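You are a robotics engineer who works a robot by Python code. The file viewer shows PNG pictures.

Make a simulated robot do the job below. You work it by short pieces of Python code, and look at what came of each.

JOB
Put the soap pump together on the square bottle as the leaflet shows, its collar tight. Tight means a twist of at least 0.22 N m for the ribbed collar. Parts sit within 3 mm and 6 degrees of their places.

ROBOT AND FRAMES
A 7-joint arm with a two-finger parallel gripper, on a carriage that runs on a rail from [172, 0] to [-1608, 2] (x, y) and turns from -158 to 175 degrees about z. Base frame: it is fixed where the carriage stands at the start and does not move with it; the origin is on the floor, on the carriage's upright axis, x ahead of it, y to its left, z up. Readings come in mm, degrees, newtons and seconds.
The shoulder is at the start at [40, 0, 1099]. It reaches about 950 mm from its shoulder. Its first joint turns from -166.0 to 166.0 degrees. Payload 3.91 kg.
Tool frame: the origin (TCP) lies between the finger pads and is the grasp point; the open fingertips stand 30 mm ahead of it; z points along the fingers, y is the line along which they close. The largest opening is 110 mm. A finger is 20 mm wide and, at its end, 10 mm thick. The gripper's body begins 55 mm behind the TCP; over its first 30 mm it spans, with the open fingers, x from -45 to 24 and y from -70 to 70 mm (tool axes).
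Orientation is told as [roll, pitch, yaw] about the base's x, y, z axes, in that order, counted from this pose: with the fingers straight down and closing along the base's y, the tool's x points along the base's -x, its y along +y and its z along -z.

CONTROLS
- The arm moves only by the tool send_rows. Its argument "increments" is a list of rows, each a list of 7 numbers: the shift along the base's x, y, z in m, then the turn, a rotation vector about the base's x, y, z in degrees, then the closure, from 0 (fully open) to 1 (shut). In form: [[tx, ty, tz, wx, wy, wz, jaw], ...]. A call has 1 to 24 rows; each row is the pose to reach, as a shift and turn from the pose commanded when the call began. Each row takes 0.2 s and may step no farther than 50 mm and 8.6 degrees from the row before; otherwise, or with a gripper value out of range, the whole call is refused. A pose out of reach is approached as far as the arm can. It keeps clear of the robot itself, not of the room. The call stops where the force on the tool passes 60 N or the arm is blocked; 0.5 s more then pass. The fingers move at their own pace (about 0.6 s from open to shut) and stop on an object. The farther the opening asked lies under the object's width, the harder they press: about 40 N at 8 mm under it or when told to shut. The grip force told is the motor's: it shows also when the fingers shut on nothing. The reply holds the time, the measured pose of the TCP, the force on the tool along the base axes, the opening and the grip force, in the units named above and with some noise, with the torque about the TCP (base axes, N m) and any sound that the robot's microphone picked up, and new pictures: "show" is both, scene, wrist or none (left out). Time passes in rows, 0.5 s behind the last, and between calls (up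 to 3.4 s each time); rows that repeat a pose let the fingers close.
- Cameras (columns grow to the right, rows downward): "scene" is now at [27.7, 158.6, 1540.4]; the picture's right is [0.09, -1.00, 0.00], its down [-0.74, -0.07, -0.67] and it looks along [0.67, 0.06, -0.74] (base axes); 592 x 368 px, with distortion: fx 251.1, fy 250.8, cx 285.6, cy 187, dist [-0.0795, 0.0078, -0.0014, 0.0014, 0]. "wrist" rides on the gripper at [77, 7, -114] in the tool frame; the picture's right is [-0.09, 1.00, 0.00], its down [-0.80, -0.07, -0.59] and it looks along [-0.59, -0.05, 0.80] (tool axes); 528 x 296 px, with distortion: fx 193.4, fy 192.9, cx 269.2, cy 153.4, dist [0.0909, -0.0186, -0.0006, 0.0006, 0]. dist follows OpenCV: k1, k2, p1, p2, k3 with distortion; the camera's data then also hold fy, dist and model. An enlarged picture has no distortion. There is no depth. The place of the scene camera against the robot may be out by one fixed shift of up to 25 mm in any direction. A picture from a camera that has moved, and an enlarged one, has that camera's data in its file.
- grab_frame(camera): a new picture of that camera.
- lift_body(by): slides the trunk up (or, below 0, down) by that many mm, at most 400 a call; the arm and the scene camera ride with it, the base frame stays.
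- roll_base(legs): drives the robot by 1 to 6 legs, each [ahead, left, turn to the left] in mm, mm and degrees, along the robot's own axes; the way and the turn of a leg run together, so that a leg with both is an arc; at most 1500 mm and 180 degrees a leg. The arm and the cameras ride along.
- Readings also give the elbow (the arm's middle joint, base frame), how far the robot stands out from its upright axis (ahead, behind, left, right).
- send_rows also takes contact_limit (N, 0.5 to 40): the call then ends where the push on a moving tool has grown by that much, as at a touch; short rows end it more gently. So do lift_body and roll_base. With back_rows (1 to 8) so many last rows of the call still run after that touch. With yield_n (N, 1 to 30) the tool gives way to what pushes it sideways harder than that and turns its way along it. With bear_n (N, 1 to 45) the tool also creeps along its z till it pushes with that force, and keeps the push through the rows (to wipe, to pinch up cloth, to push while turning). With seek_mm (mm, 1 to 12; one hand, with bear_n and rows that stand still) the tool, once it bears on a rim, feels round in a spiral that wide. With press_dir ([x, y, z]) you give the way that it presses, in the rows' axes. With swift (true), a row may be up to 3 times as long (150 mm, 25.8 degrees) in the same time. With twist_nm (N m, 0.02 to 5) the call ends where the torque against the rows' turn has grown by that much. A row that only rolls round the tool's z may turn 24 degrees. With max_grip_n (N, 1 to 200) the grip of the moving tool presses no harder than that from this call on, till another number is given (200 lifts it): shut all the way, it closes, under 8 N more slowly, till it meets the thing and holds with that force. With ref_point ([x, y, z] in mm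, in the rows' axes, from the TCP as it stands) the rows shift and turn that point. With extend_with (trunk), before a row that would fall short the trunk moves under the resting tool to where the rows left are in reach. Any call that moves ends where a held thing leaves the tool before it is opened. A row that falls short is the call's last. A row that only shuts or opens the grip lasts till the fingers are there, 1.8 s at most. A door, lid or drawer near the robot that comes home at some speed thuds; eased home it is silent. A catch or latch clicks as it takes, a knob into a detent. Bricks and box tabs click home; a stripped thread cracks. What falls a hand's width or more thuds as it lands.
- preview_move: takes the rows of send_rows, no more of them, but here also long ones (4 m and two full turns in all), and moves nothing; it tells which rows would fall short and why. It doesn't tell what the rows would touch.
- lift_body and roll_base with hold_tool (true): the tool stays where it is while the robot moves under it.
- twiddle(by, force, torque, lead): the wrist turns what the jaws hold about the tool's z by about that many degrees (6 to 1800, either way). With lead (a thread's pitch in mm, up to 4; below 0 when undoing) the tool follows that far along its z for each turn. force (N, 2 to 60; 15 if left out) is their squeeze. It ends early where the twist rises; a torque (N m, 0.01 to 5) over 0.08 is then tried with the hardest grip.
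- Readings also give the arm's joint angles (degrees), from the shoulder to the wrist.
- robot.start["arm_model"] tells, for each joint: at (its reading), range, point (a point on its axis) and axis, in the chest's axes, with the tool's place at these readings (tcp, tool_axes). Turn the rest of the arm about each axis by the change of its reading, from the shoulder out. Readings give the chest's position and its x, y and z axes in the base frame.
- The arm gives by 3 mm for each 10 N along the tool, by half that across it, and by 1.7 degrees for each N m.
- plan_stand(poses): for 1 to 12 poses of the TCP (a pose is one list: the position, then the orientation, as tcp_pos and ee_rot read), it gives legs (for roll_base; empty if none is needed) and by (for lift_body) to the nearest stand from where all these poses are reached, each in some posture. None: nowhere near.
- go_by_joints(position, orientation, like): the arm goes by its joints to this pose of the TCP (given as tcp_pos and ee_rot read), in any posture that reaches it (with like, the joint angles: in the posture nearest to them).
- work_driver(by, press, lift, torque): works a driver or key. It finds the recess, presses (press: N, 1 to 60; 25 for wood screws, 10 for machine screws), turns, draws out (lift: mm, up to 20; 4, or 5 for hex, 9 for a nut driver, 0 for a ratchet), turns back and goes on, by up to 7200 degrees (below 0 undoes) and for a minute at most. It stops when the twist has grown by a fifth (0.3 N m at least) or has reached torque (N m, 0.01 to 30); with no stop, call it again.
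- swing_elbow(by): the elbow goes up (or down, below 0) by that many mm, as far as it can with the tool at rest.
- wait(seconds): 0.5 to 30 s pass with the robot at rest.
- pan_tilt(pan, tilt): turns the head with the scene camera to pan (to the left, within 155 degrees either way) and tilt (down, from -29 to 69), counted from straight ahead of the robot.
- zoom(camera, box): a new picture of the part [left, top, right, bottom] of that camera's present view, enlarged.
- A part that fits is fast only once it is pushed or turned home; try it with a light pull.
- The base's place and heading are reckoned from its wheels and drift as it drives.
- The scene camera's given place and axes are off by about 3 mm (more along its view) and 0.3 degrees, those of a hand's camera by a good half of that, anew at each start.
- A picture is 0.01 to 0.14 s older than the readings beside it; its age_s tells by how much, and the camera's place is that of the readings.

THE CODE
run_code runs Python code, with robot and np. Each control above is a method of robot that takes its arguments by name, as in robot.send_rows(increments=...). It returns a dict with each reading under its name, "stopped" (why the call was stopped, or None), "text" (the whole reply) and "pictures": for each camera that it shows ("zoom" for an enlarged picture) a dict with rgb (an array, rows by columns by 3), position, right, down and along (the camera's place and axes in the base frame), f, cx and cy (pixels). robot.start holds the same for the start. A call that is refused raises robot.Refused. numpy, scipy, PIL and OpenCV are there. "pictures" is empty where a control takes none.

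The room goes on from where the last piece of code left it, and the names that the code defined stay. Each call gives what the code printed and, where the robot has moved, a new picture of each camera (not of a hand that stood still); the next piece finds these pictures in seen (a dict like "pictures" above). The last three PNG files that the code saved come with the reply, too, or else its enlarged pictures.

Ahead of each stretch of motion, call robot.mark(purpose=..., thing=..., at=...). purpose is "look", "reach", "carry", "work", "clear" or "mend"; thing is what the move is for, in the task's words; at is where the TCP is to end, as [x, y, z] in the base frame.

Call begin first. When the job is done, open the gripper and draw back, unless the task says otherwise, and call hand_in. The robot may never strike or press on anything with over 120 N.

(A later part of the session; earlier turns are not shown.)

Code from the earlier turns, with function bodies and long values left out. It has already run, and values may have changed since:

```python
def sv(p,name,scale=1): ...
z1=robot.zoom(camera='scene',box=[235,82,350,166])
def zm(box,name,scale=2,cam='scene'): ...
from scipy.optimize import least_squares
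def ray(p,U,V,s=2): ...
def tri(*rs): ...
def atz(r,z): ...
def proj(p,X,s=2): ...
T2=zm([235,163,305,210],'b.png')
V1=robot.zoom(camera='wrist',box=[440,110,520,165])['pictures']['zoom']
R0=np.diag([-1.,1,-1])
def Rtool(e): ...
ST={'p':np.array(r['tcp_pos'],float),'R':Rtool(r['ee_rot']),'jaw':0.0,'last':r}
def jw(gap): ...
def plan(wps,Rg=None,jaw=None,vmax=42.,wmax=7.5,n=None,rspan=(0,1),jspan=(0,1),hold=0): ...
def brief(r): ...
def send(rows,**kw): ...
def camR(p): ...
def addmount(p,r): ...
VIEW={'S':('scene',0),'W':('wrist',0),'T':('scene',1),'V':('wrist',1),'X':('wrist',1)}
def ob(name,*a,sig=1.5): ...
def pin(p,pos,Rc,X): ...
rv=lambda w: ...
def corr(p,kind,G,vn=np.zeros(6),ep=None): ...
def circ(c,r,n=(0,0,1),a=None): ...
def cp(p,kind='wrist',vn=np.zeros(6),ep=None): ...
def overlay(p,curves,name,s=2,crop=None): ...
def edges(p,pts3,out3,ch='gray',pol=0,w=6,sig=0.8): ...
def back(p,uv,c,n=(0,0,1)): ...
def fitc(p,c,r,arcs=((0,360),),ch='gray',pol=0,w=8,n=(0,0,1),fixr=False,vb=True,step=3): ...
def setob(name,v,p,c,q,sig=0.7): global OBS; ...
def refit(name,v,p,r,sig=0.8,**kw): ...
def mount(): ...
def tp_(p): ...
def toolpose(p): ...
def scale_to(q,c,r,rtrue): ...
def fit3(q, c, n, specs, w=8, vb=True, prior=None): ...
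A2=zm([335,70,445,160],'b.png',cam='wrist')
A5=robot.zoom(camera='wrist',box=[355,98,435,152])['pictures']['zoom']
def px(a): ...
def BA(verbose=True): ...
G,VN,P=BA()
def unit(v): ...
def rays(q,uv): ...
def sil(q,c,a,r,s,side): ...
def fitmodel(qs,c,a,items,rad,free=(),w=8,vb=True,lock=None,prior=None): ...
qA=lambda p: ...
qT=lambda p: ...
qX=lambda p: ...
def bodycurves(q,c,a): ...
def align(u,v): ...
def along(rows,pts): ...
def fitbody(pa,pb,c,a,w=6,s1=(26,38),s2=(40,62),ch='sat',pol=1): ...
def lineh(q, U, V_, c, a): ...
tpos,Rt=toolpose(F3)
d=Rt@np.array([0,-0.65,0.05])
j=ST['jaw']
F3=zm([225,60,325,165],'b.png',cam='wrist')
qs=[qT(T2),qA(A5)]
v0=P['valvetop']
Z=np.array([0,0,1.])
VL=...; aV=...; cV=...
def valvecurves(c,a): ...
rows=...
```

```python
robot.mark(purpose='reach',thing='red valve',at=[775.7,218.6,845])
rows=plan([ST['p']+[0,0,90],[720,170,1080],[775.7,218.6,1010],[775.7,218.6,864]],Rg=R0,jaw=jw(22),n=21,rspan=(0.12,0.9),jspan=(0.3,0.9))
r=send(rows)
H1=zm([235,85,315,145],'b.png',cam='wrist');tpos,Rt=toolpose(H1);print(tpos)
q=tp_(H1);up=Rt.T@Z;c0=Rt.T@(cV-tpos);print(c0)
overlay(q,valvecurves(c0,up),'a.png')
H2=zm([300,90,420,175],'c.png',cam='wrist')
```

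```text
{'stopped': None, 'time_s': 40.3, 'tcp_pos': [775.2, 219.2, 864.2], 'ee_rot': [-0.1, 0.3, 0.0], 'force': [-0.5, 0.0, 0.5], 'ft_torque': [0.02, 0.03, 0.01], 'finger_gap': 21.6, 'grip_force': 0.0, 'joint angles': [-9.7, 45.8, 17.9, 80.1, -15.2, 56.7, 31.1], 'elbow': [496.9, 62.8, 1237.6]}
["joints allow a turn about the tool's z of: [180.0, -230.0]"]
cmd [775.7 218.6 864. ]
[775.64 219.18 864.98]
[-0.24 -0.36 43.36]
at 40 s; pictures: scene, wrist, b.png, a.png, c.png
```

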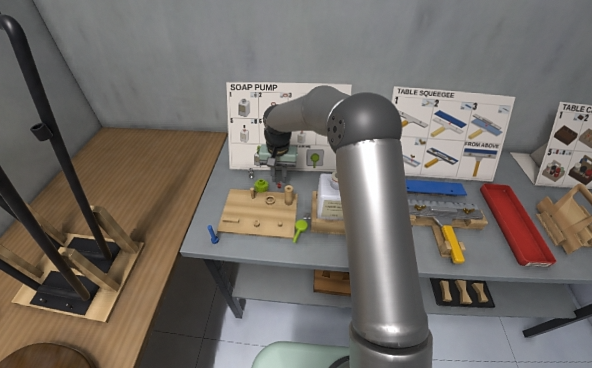

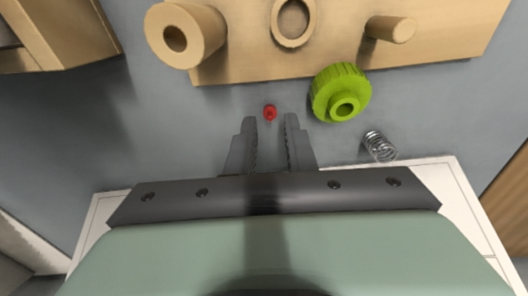

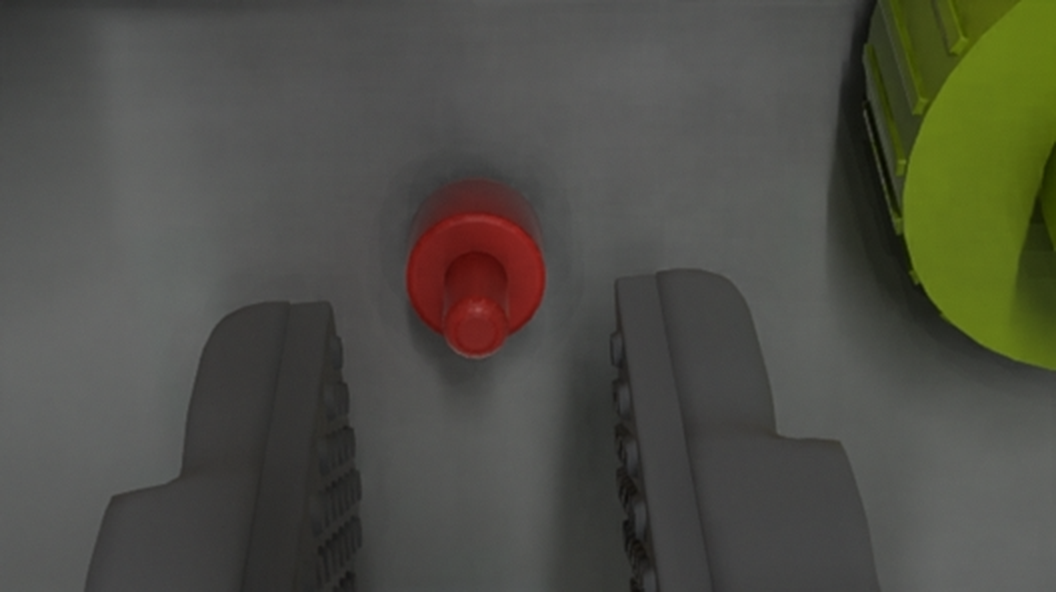

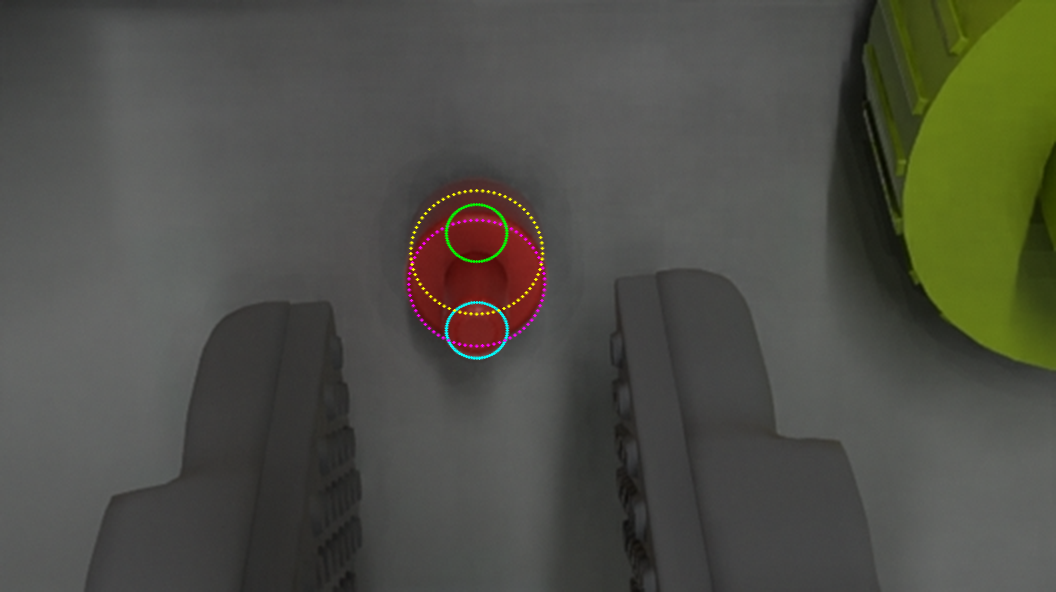

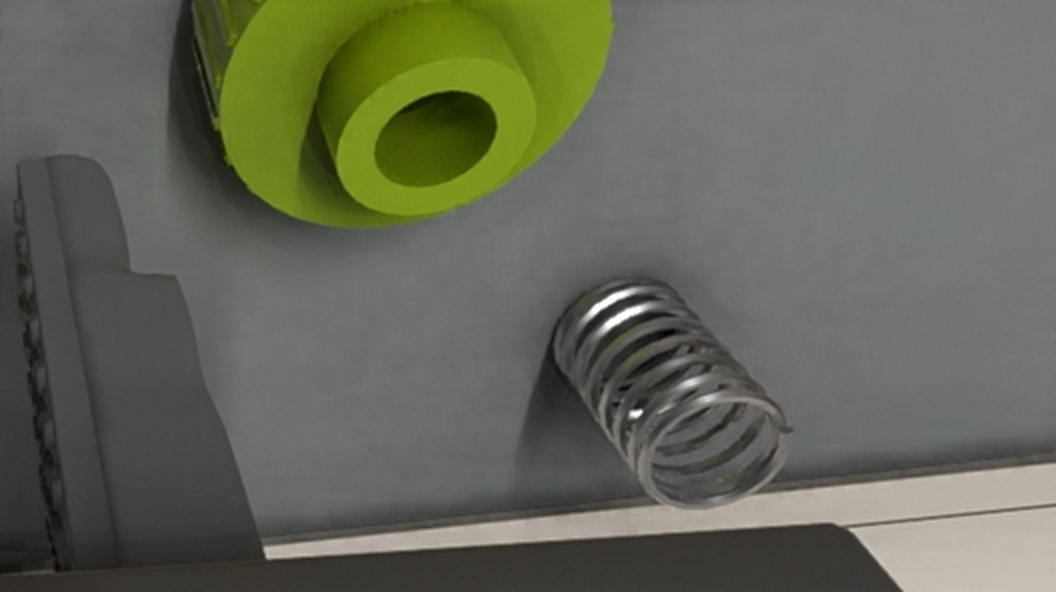

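```python
r=send(plan([ST['p']+[-0.3,-0.4,-19]],jaw=jw(15),vmax=9))
H3=zm([240,95,305,145],'b.png',cam='wrist');tpos,Rt=toolpose(H3);print(tpos)
VL.update(hs=-11.,rb=6.45,rs=2.85)
q=tp_(H3);up=Rt.T@Z
c,rr=fitc(q,[0,-0.3,34],6.45,arcs=((50,310),),ch='red',pol=-1,w=14,n=up);print(scale_to(q,c,rr,6.45))
overlay(q,[circ(c,rr,up)],'a.png')
```

```text
{'stopped': None, 'time_s': 41.3, 'tcp_pos': [775.6, 218.1, 844.8], 'ee_rot': [-0.1, 0.4, 0.0], 'force': [0.1, -0.1, -0.1], 'ft_torque': [-0.01, 0.01, -0.01], 'finger_gap': 14.7, 'grip_force': 0.0, 'joint angles': [-9.9, 47.4, 17.4, 80.6, -15.6, 54.6, 31.3], 'elbow': [506.2, 65.8, 1228.3]}
["joints allow a turn about the tool's z of: [180.0, -230.0]"]
cmd [775.4 218.2 845. ]
[777.11 219.48 845.62]
  c [-0.1   0.11 34.  ] r 6.65 n 87 med res 0.075
[ 2.25  0.28 29.49]
at 41 s; pictures: scene, wrist, b.png, a.png
```

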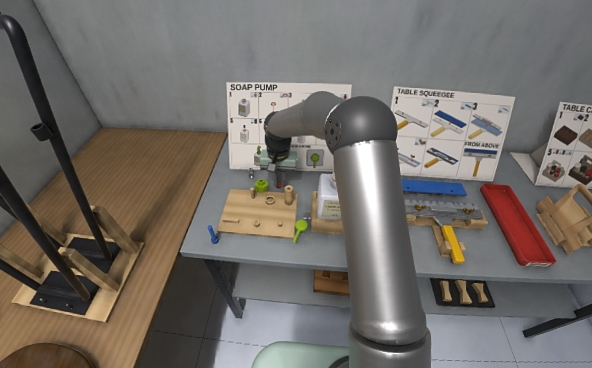

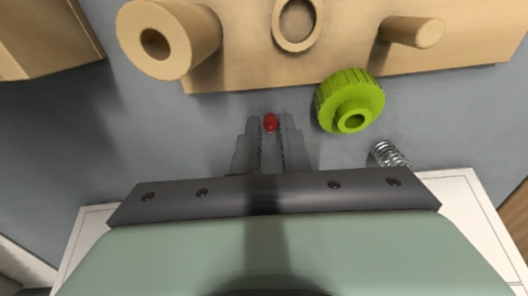

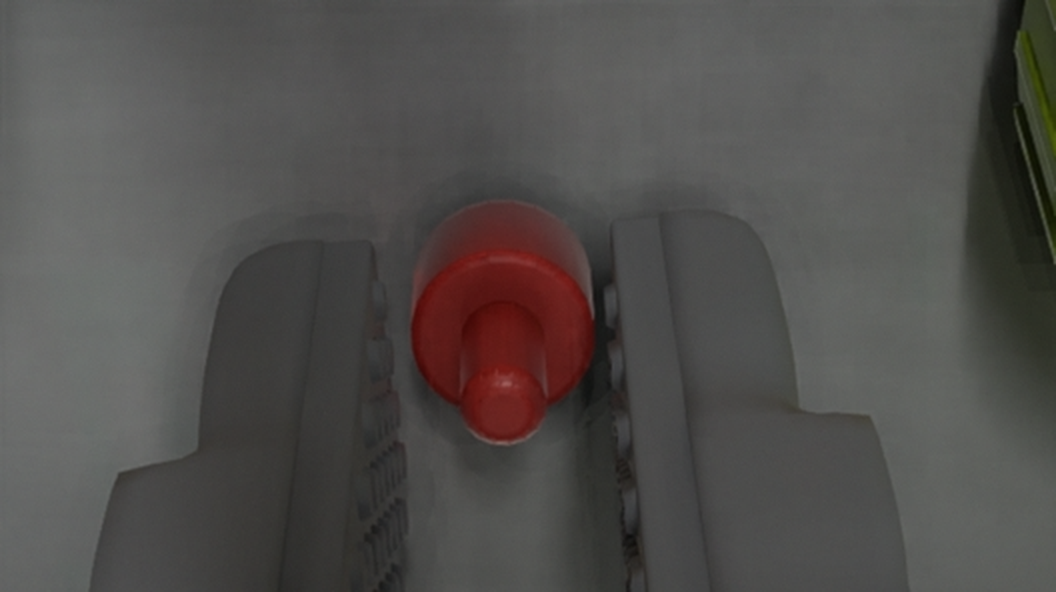

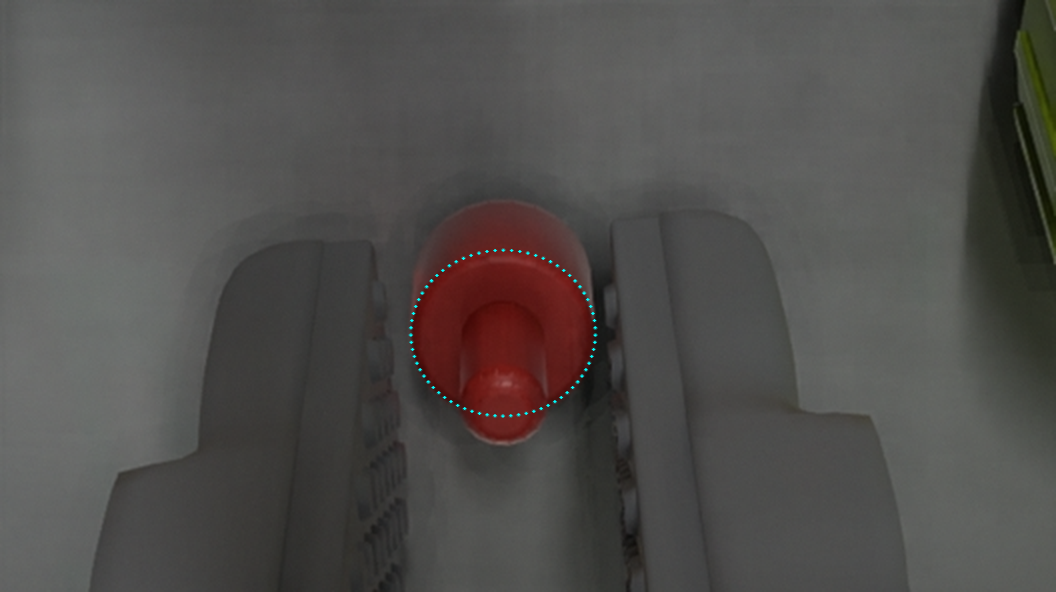

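```python
r=send([[0,0,0,0,0,0,jw(2.5)]],max_grip_n=10)
H4=zm([240,95,305,145],'b.png',cam='wrist');H5=zm([258,165,302,200],'a.png')
```

```text
{'stopped': None, 'time_s': 42.1, 'tcp_pos': [775.6, 218.1, 845.0], 'ee_rot': [-0.1, 0.4, 0.0], 'force': [0.2, -0.6, 0.0], 'ft_torque': [0.01, 0.0, -0.02], 'finger_gap': 5.0, 'grip_force': 19.5, 'joint angles': [-9.9, 47.4, 17.4, 80.6, -15.6, 54.6, 31.3], 'elbow': [503.2, 65.2, 1229.0]}
['mean force: [0.33, 0.05, 0.27]', "joints allow a turn about the tool's z of: [180.0, -230.0]"]
cmd [775.4 218.2 845. ]
at 42 s; pictures: scene, wrist, b.png, a.png
```

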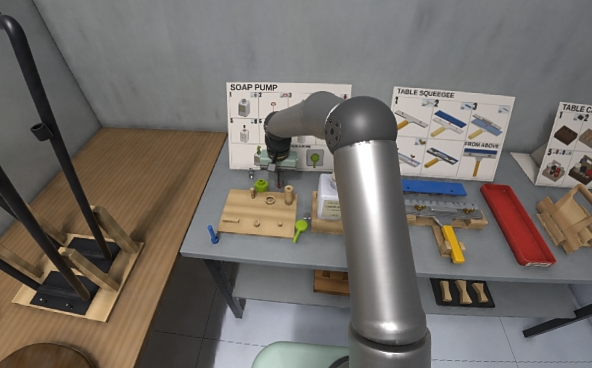

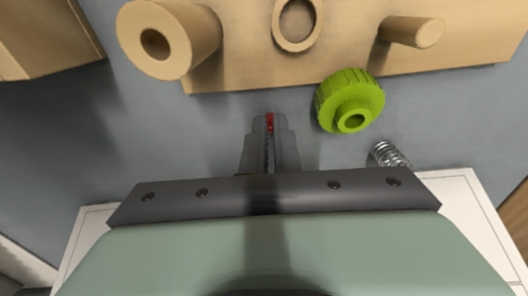

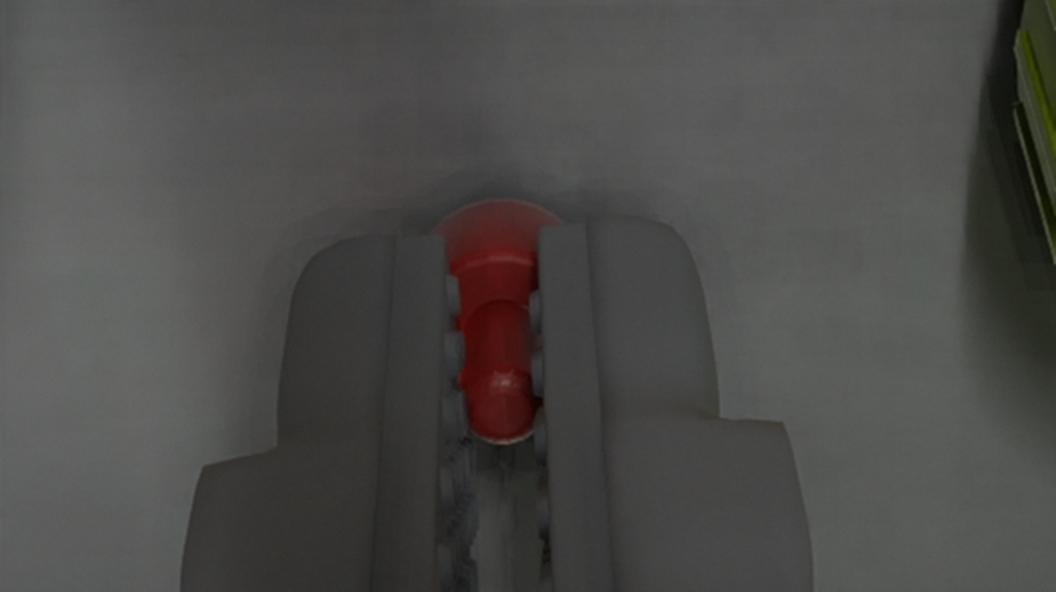

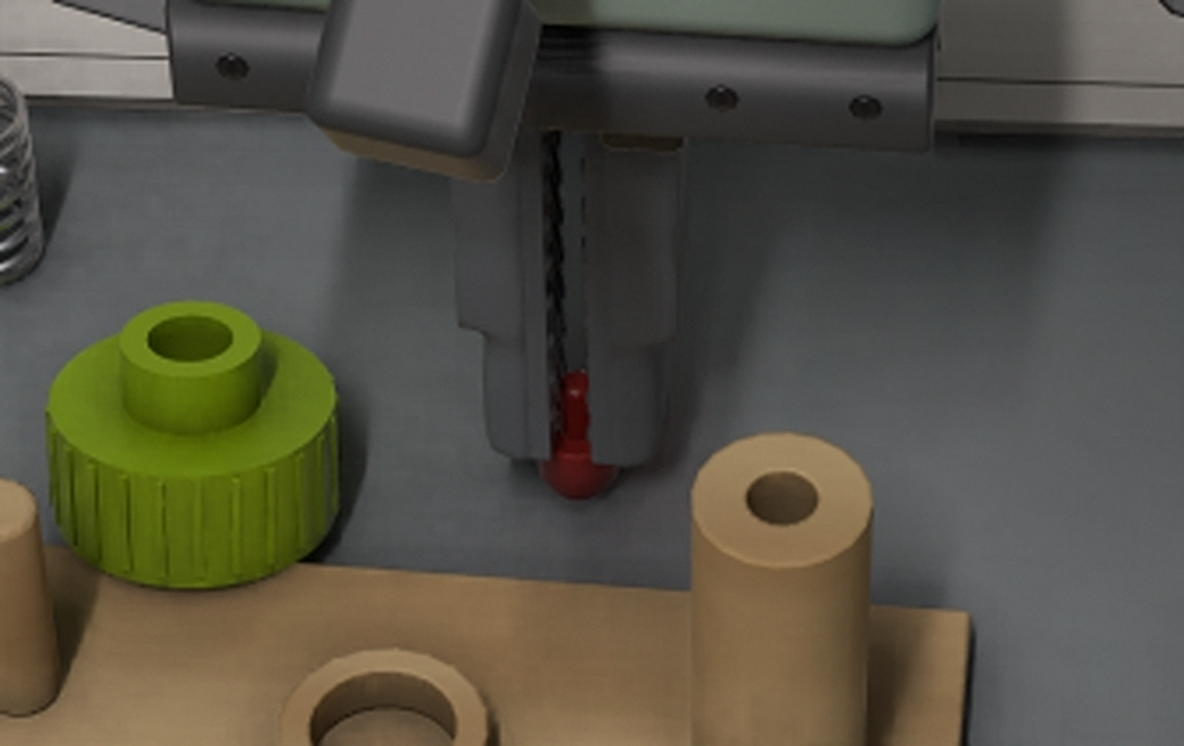

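```python
robot.mark(purpose='carry',thing='red valve into the pump body',at=[662.8,49,1017])
rows=plan([[775.4,218.2,1020],[745,180,1110],[662.8,49,1110],[662.8,49,1047]],vmax=36)
along(rows,[[0,0,45]])
r=send(rows)
I1=zm([230,75,315,135],'b.png',cam='wrist');tpos,Rt=toolpose(I1);print(tpos)
I2=zm([322,155,358,190],'a.png')
```

```text
[775. 218. 805.] 0.0
[775. 218. 819.] 0.0
[775. 217. 842.] 0.0
[773. 215. 874.] 0.0
[769. 210. 908.] 0.0
[764. 202. 941.] 0.0
[755. 190. 973.] 0.0
[ 743.  173. 1001.] 0.0
[ 728.  150. 1023.] 0.0
[ 711.  124. 1037.] 0.0
[ 692.   95. 1041.] 0.0
[ 675.   69. 1034.] 0.0
[ 666.   53. 1020.] 0.0
[ 663.   49. 1007.] 0.0
[ 663.   49. 1002.] 0.0
{'stopped': None, 'time_s': 45.4, 'tcp_pos': [663.2, 50.1, 1046.5], 'ee_rot': [-0.1, 0.4, 0.0], 'force': [-0.1, -0.5, 0.9], 'ft_torque': [0.0, 0.0, -0.01], 'finger_gap': 5.1, 'grip_force': 13.1, 'joint angles': [8.2, 12.3, 16.6, 102.0, -3.9, 66.5, 9.7], 'elbow': [320.6, -3.8, 1362.9]}
["joints allow a turn about the tool's z of: [170.0, -190.0]"]
cmd [ 662.8   49.  1047. ]
[ 662.67   49.51 1047.86]
at 45 s; pictures: scene, wrist, b.png, a.png
```

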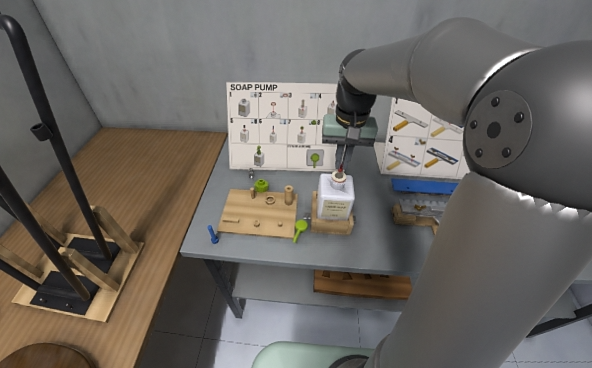

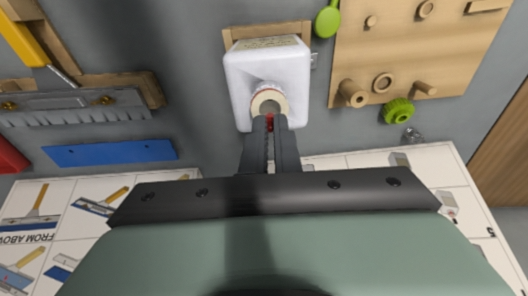

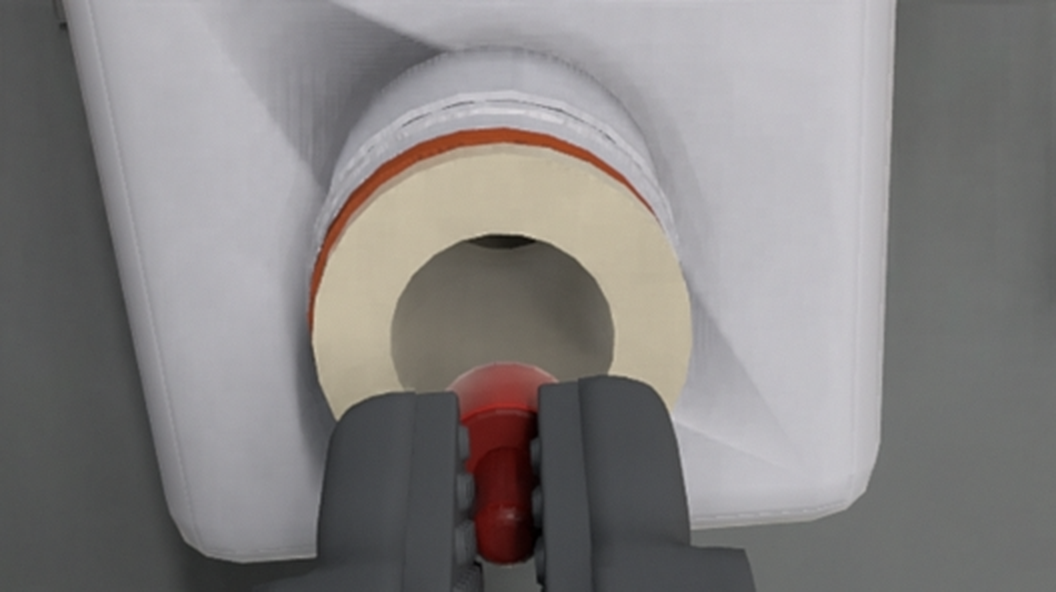

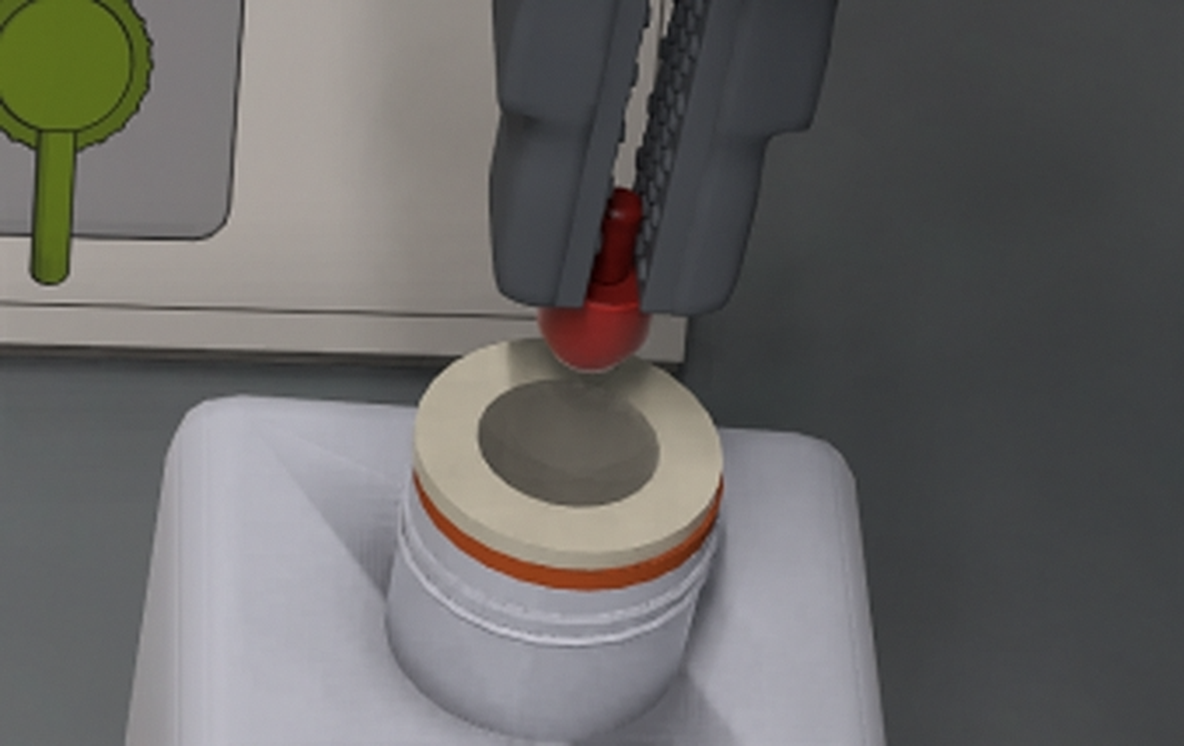

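```python
q=tp_(I1);up=Rt.T@Z;c0=Rt.T@(np.array([662.8,49,985])-tpos);print(c0)
FL={'ro':18.5,'ri':10.9}
cF,aF,FL=fitmodel([q],c0,up,[('circ',0,'ri',0,((70,290),),'gray',1),('circ',0,'ro',0,((75,110),(250,290)),'rb',-1)],FL,free=('ri',),w=12,prior=lambda c,a,R:(a-up)*200)
qs_=qT(I2)
cS,rS=fitc(qs_,[662.8,49,985.1],10.9,arcs=((40,320),),pol=1);cS2,rS2=fitc(qs_,[662.8,49,985.1],18.5,arcs=((-90,-35),(35,90)),ch='rb',pol=-1)
print('bore base (wrist)',tpos+Rt@cF)
overlay(q,[circ(cF,18.5,up),circ(cF,FL['ri'],up)]+valvecurves(np.array([0,0,23.]),up),'a.png')
# valve stem top seen from both cameras
qw=dict(q);off=cS-(tpos+Rt@cF);qw.update(position=tpos+Rt@q['position']+off,right=Rt@q['right'],down=Rt@q['down'],along=Rt@q['along'])
for (a_,b_) in (((624,203),(505,532)),((597,309),(502,476))): 
    X,e=tri(ray(qs_,*a_),ray(qw,*b_));print(X,e,Rt.T@(X-tpos-off))
overlay(qs_,valvecurves(tpos+off+Rt@np.array([0,0,23.]),Z),'b.png')
```

```text
[-0.26 -0.26 62.86]
  c [-0.16 -0.24 61.93] a [0.0021, -0.0039, -1.0] {'ri': np.float64(10.89)} res [0.03, 0.06, 0.07]
  c [662.67  49.1  985.1 ] r 10.86 n 94 med res 0.029
  c [662.56  49.12 985.1 ] r 18.40 n 38 med res 0.027
bore base (wrist) [662.7   49.03 985.94]
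[ 660.95   49.3  1025.78] [0.18 0.18] [ 1.64 -0.19 21.25]
[ 668.06   48.37 1002.39] [0.29 0.29] [-5.51 -1.04 44.63]
at 45 s; pictures: a.png, b.png
```

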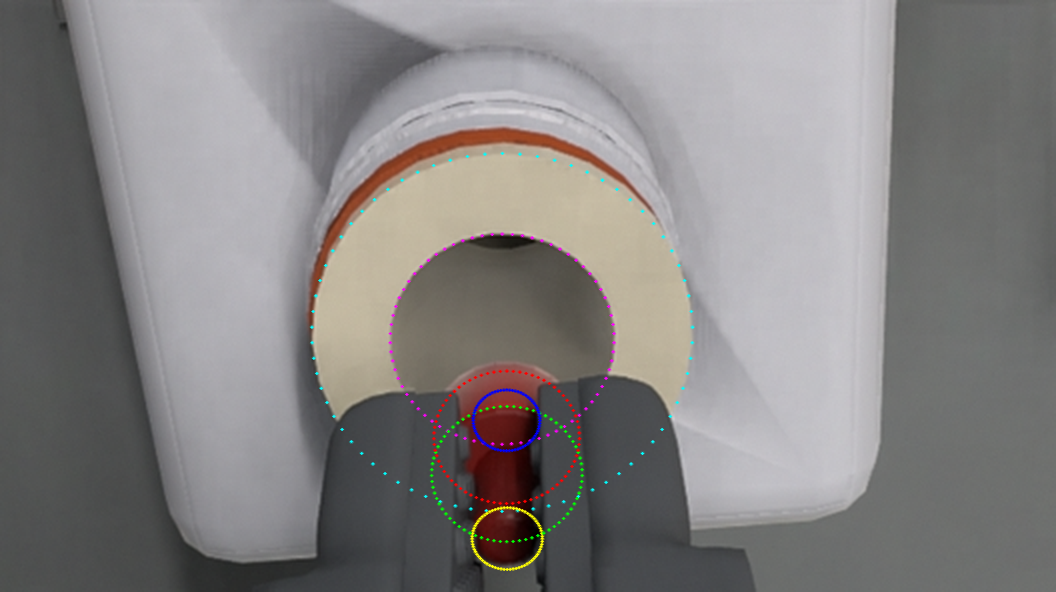

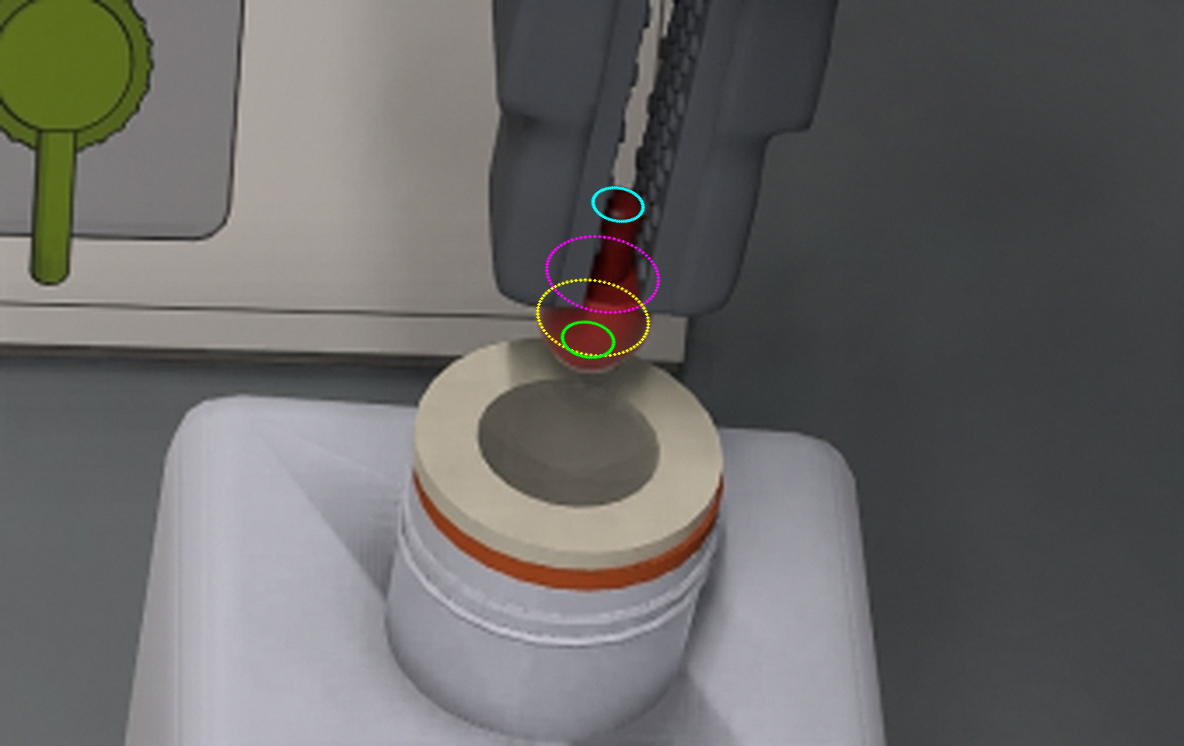

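```python
r=send(plan([ST['p']+[1.1,-0.1,-8],ST['p']+[1.1,-0.1,-29.8]],vmax=7))
I3=zm([230,85,315,145],'b.png',cam='wrist');tpos,Rt=toolpose(I3);print(tpos)
q=tp_(I3);up=Rt.T@Z
cF,aF,_=fitmodel([q],[1,0,32],up,[('circ',0,'ri',0,((150,210),),'gray',1),('circ',0,'ro',0,((60,110),(250,300)),'rb',-1)],FL,w=12,prior=lambda c,a,R:(a-up)*200)
overlay(q,[circ(cF,18.5,up),circ(cF,FL['ri'],up)],'a.png')
I4=zm([322,155,358,190],'c.png')
```

```text
{'stopped': None, 'time_s': 47.0, 'tcp_pos': [661.8, 49.6, 1018.8], 'ee_rot': [-0.1, 0.4, 0.0], 'force': [-0.6, -0.1, -0.5], 'ft_torque': [0.02, 0.0, -0.03], 'finger_gap': 5.1, 'grip_force': 12.8, 'joint angles': [7.9, 13.9, 16.3, 104.9, -4.4, 62.1, 10.1], 'elbow': [334.5, -5.3, 1358.1]}
["joints allow a turn about the tool's z of: [170.0, -230.0]"]
cmd [ 663.9   48.9 1017.2]
[ 662.8    49.31 1018.82]
  c [ 0.04 -0.18 33.07] a [0.0026, -0.0035, -1.0] {} res [0.04, 0.04, 0.1]
at 47 s; pictures: scene, wrist, b.png, a.png, c.png
```

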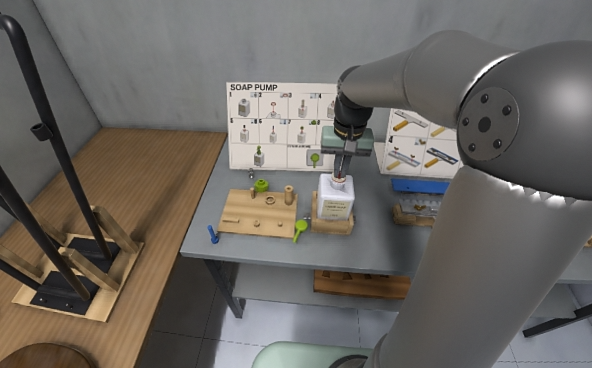

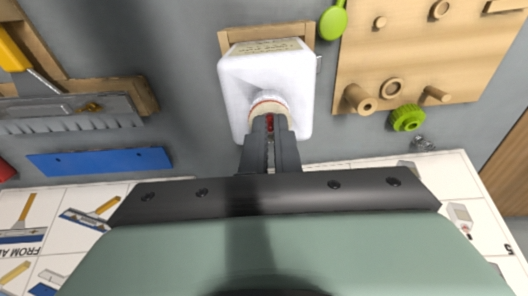

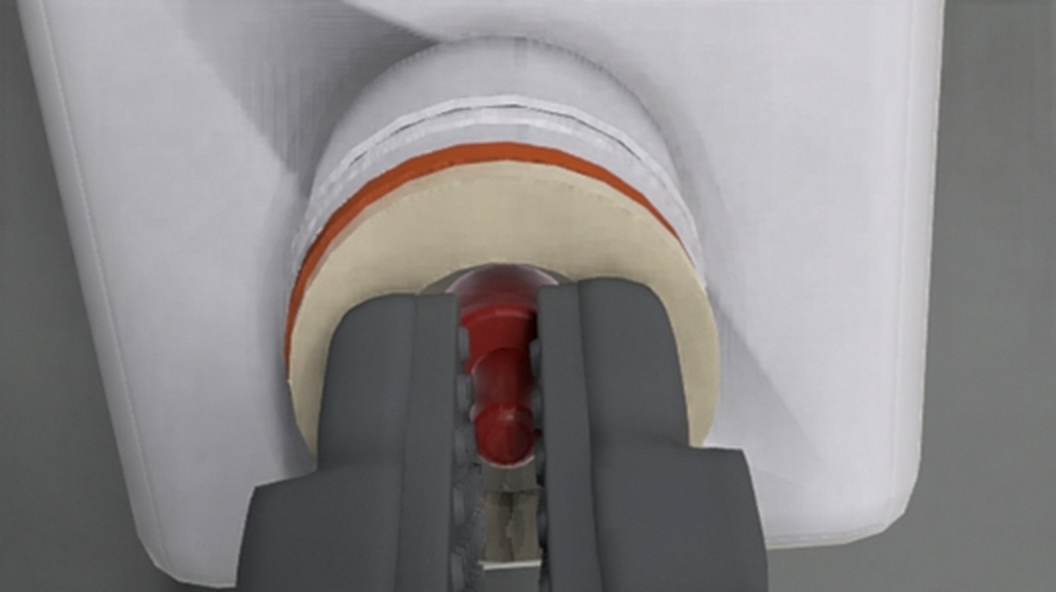

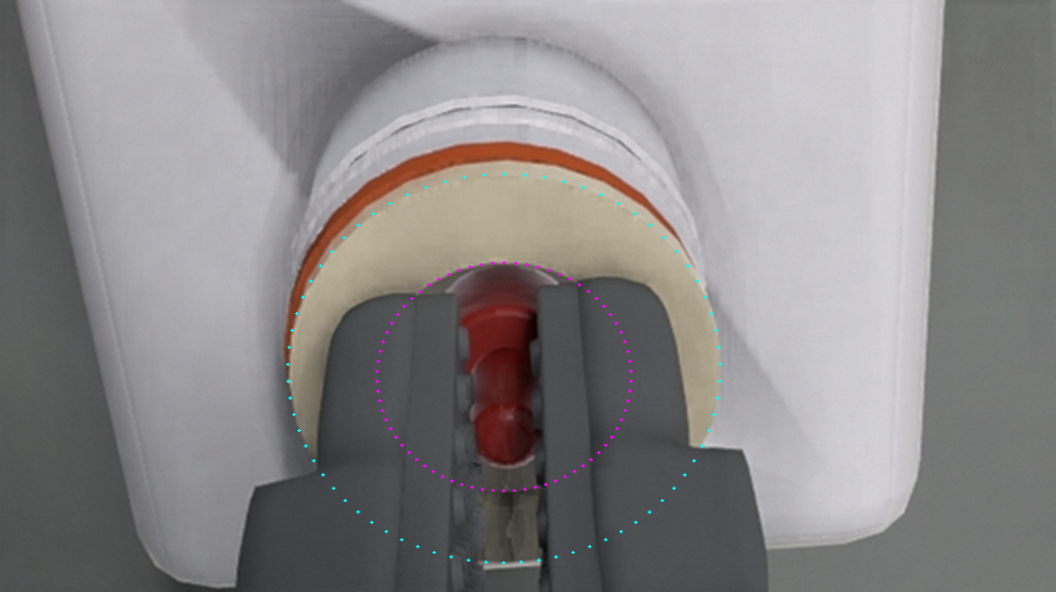

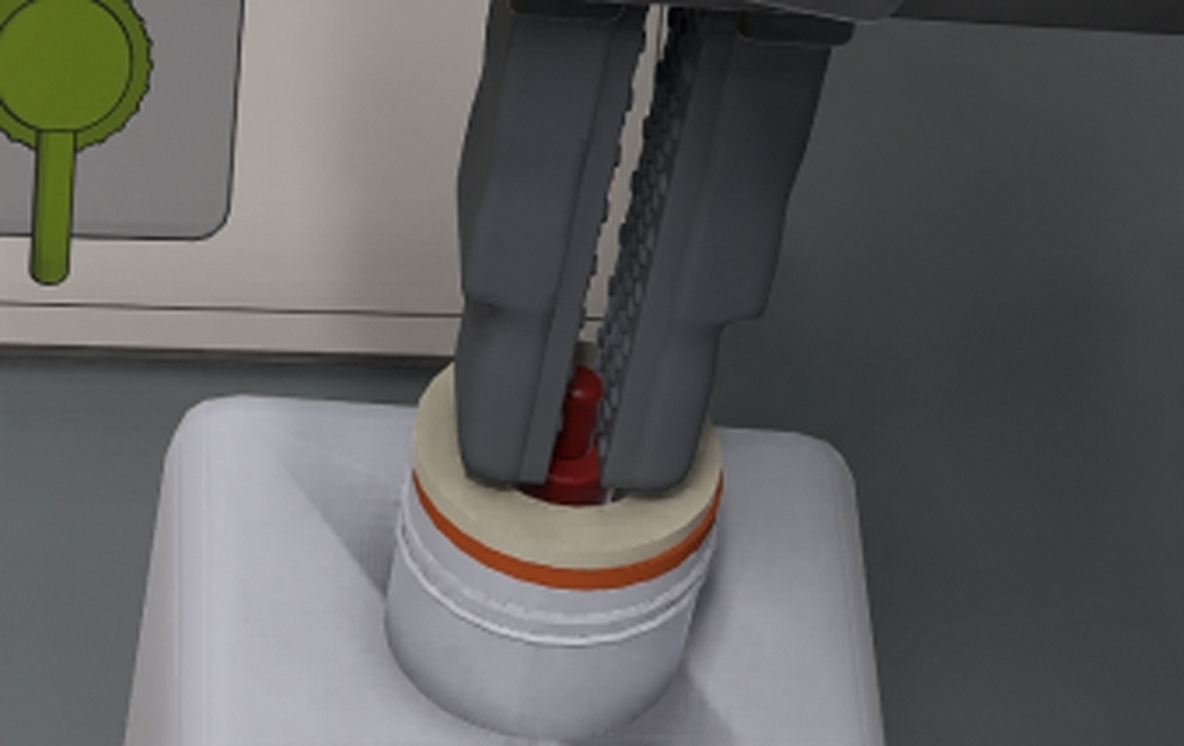

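```python
r=send([[0.0007,0,-0.0013,0,0,0,ST['jaw']]])
I3=robot.zoom(camera='wrist',box=[230,85,315,145])['pictures']['zoom'];tpos,Rt=toolpose(I3);print(tpos)
q=tp_(I3);up=Rt.T@Z
cF,aF,_=fitmodel([q],[.7,0,32],up,[('circ',0,'ri',0,((155,205),),'gray',1),('circ',0,'ro',0,((60,110),(250,300)),'rb',-1)],FL,w=8,prior=lambda c,a,R:(a-up)*200)
overlay(q,[circ(cF,18.5,up),circ(cF,FL['ri'],up)],'a.png')
if np.hypot(cF[0]-0.7,cF[1]+0.15)<0.7:
    robot.mark(purpose='clear',thing='red valve',at=ST['p'].tolist())
    r=send([[0,0,0,0,0,0,jw(34)]])
    I5=zm([230,85,315,145],'b.png',cam='wrist')
```

```text
{'stopped': None, 'time_s': 47.6, 'tcp_pos': [663.4, 49.1, 1015.5], 'ee_rot': [-0.1, 0.4, 0.0], 'force': [0.1, -0.3, 0.3], 'ft_torque': [0.03, -0.02, 0.0], 'finger_gap': 5.1, 'grip_force': 12.7, 'joint angles': [7.9, 14.2, 16.3, 104.7, -4.5, 62.0, 10.2], 'elbow': [333.9, -7.8, 1358.1]}
["joints allow a turn about the tool's z of: [170.0, -230.0]"]
cmd [ 664.6   48.9 1015.9]
[ 664.33   49.77 1017.  ]
  c [ 1.36 -0.53 31.72] a [0.0015, -0.0029, -1.0] {} res [0.02, 0.04, 0.08]
at 48 s; pictures: scene, wrist, a.png
```

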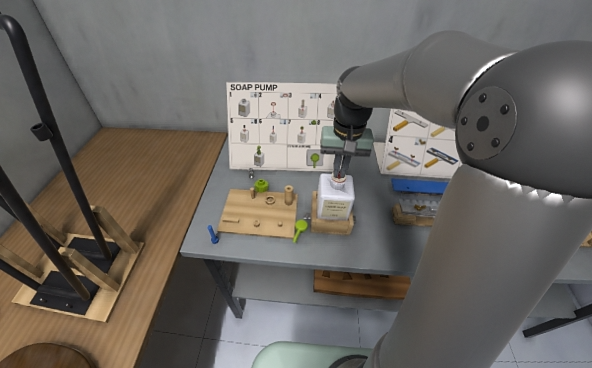

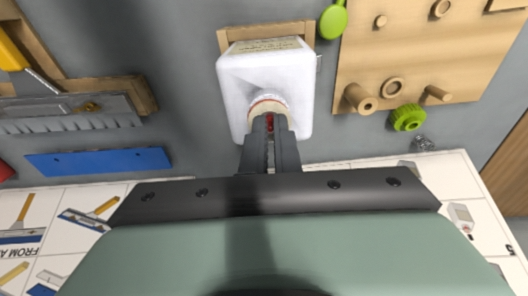

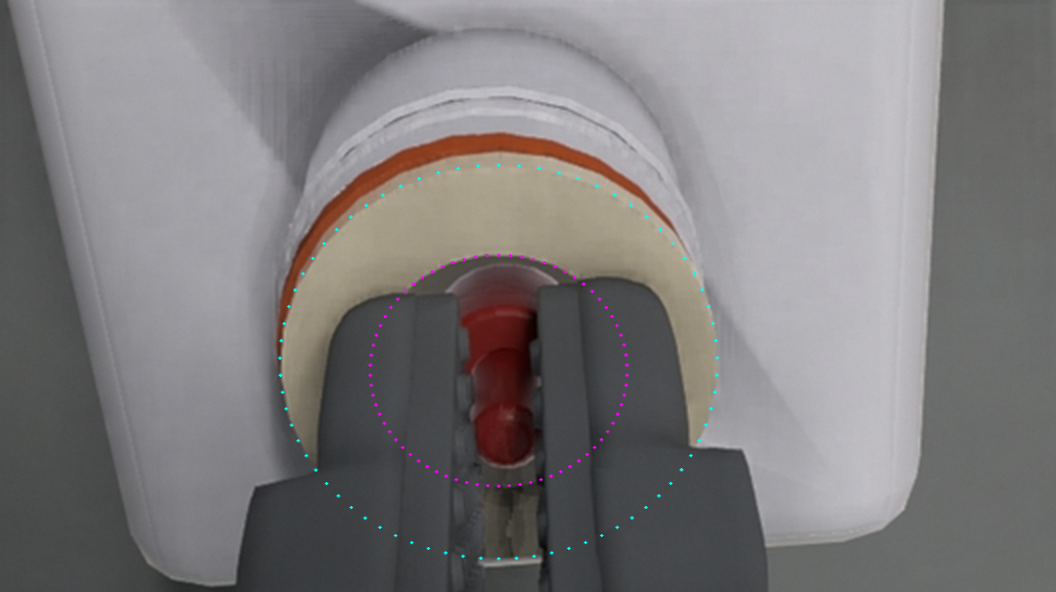

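```python
robot.mark(purpose='clear',thing='red valve',at=ST['p'].tolist())
r=send([[0,0,0,0,0,0,jw(34)]])
I5=zm([230,85,315,145],'b.png',cam='wrist')
```

```text
{'stopped': None, 'time_s': 48.1, 'tcp_pos': [663.5, 49.1, 1015.5], 'ee_rot': [-0.1, 0.4, 0.0], 'force': [1.1, -0.6, 0.0], 'ft_torque': [0.02, 0.03, 0.0], 'finger_gap': 33.9, 'grip_force': 0.2, 'joint angles': [7.9, 14.2, 16.3, 104.7, -4.5, 62.0, 10.2], 'elbow': [333.9, -7.8, 1358.1]}
['mean force: [0.21, -0.14, 0.8]', "joints allow a turn about the tool's z of: [170.0, -230.0]"]
cmd [ 664.6   48.9 1015.9]
at 48 s; pictures: scene, wrist, b.png
```

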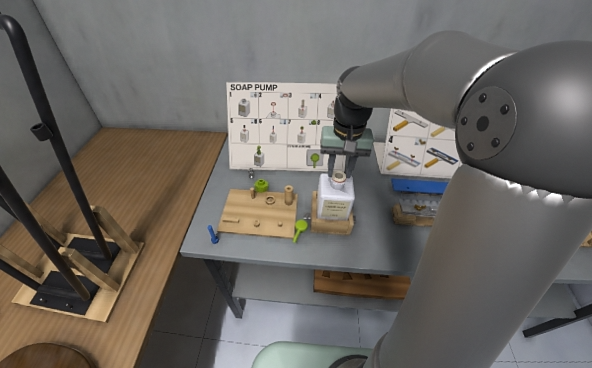

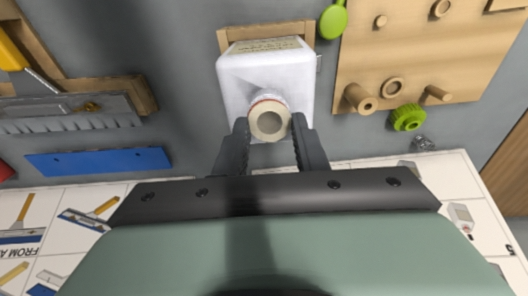

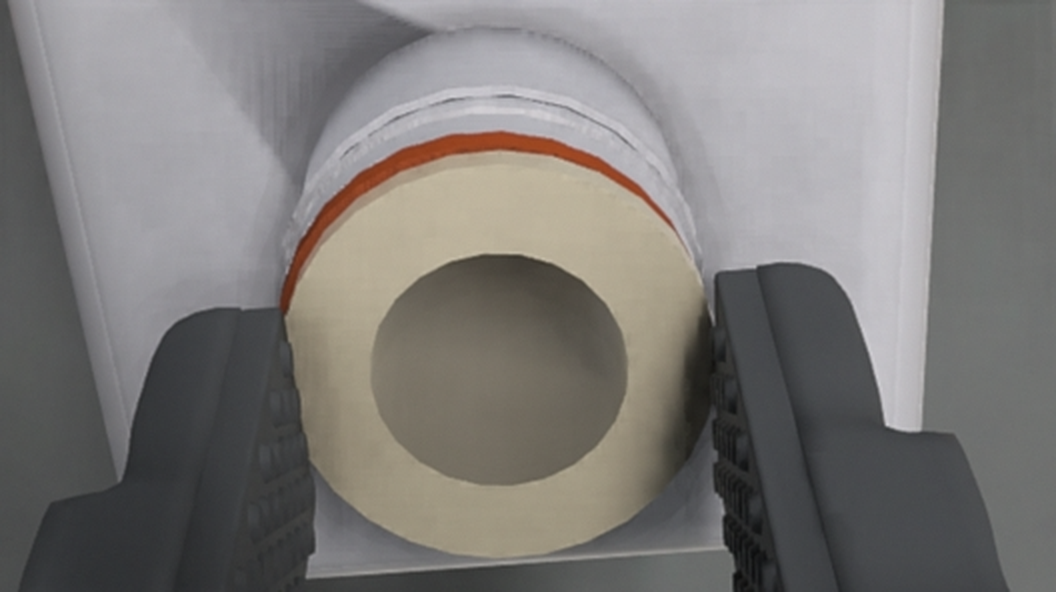

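```python
qz=cp(z1['pictures']['zoom'],'scene',VN['S'],0)
bl=atz(ray(qz,149,691),800);o,d=ray(qz,129,57);tl=o+d*(bl[1]-o[1])/d[1];print('leaflet',bl,tl,atz(ray(qA(A2),961,501),800),atz(ray(qA(A2),150,588),800))
robot.mark(purpose='look',thing='red valve in the pump body',at=[728,50,1045])
r=send(plan([ST['p']+[0,0,30],[728,50,1045]],vmax=25))
J0=robot.grab_frame(camera='wrist')['pictures']['wrist'];u,v=proj(J0,[662.7,49.1,985],1)[0];print(u,v)
J1=zm([int(u-40),0,int(u+40),int(max(45,v+25))],'b.png',cam='wrist')
```

```text
leaflet [851.74 412.55 800.  ] [ 978.05  412.55 1072.41] [850.25 414.85 800.  ] [862.86 161.07 800.  ]
{'stopped': None, 'time_s': 49.6, 'tcp_pos': [727.6, 51.2, 1046.1], 'ee_rot': [-0.1, 0.4, 0.0], 'force': [0.9, -0.3, -0.1], 'ft_torque': [0.01, 0.0, -0.01], 'finger_gap': 33.9, 'grip_force': 0.0, 'joint angles': [8.4, 22.1, 18.5, 88.9, -7.3, 70.5, 11.4], 'elbow': [383.5, -13.7, 1337.3]}
["joints allow a turn about the tool's z of: [170.0, -220.0]"]
cmd [ 728.   50. 1045.]
258.9934234260949 27.1522383967295
at 50 s; pictures: scene, wrist, b.png
```

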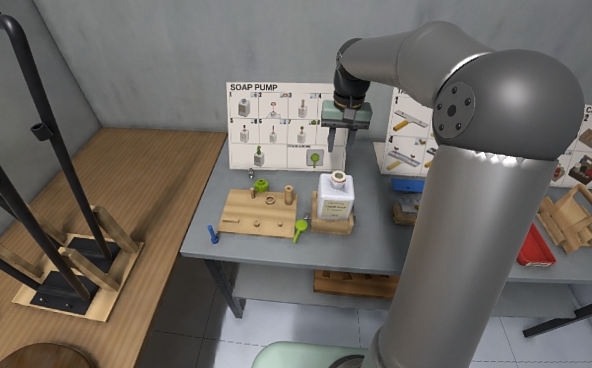

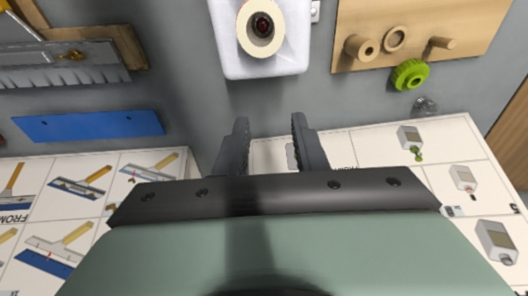

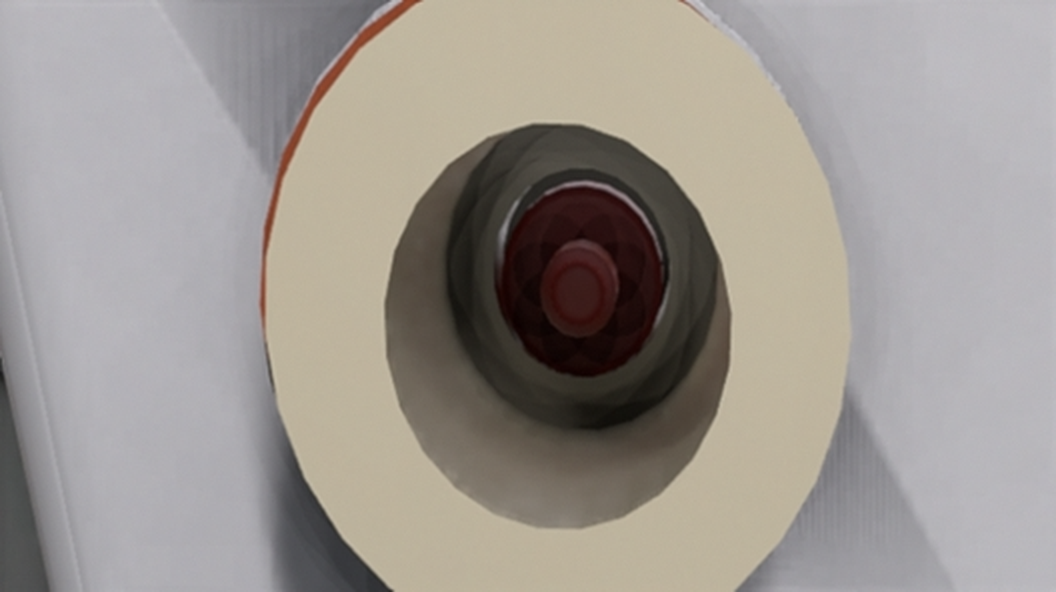

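```python
tpos,Rt=toolpose(J1);q=tp_(J1);up=Rt.T@Z;c0=Rt.T@(np.array([662.7,49.1,985])-tpos)
cF,rF=fitc(q,c0,10.9,pol=1,w=20,n=up);cF=scale_to(q,cF,rF,10.89);print(cF)
def circfrom(q,pts,c,n):
    X=back(q,px(pts),c,n);e=circ([0,0,0],1,n,[0,90]);Q=(X-c)@e.T
    s=least_squares(lambda x:np.linalg.norm(Q-x[:2],axis=1)-x[2],[0,0,5]);return c+s.x[:2]@e,s.x[2]
for nm,pts,rt in (('ledge',[[447,265],[465,350],[520,410],[590,429],[670,385],[718,280]],10.89),('valve',[[502,275],[530,205],[585,182],[640,208],[664,280],[640,350],[585,376],[525,345]],6.5),('pocket',[[497,260],[525,192],[580,167],[640,195],[669,270]],6.9),('stem',[[541,290],[580,241],[619,288],[580,337]],2.85)):
    c,rr=circfrom(q,pts,cF,up);c=scale_to(q,c,rr,rt);print(nm,c-cF,'depth',-(c-cF)@up)
# spring
VIEW['H']=('wrist',1)
refit('post','H',robot.zoom(camera='wrist',box=[335,25,395,70])['pictures']['zoom'],5.1,pol=1,w=5) if False else None
SP={'r':9.7}
qH=cp(H2,'wrist')
X,e=tri(ray(qH,712,449),ray(qT(T2),289,115),ray(qA(A5),852,518),ray(cp(V1,'wrist',VN['V']),988,497));print(X,e)
for qq,nm in ((qH,'a.png'),(qT(T2),'b.png')):
    overlay(qq,[circ(X,9.7),circ([X[0],X[1],800.5],9.7)],nm)
SPR=X
```

```text
c [63.88 -1.78 61.29] r 10.88 n 120 med res 0.024
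[63.87 -1.79 61.38]
ledge [ 0.05  0.19 51.76] depth 51.761217930352025
valve [-0.35  0.42 48.98] depth 48.98400953137357
pocket [ 0.13  0.36 50.95] depth 50.95448992597203
stem [ 0.58  0.82 25.94] depth 25.938848196520347
[817.85 323.   832.05] [0.56 0.18 0.09 0.3 ]
at 50 s; pictures: a.png, b.png
```

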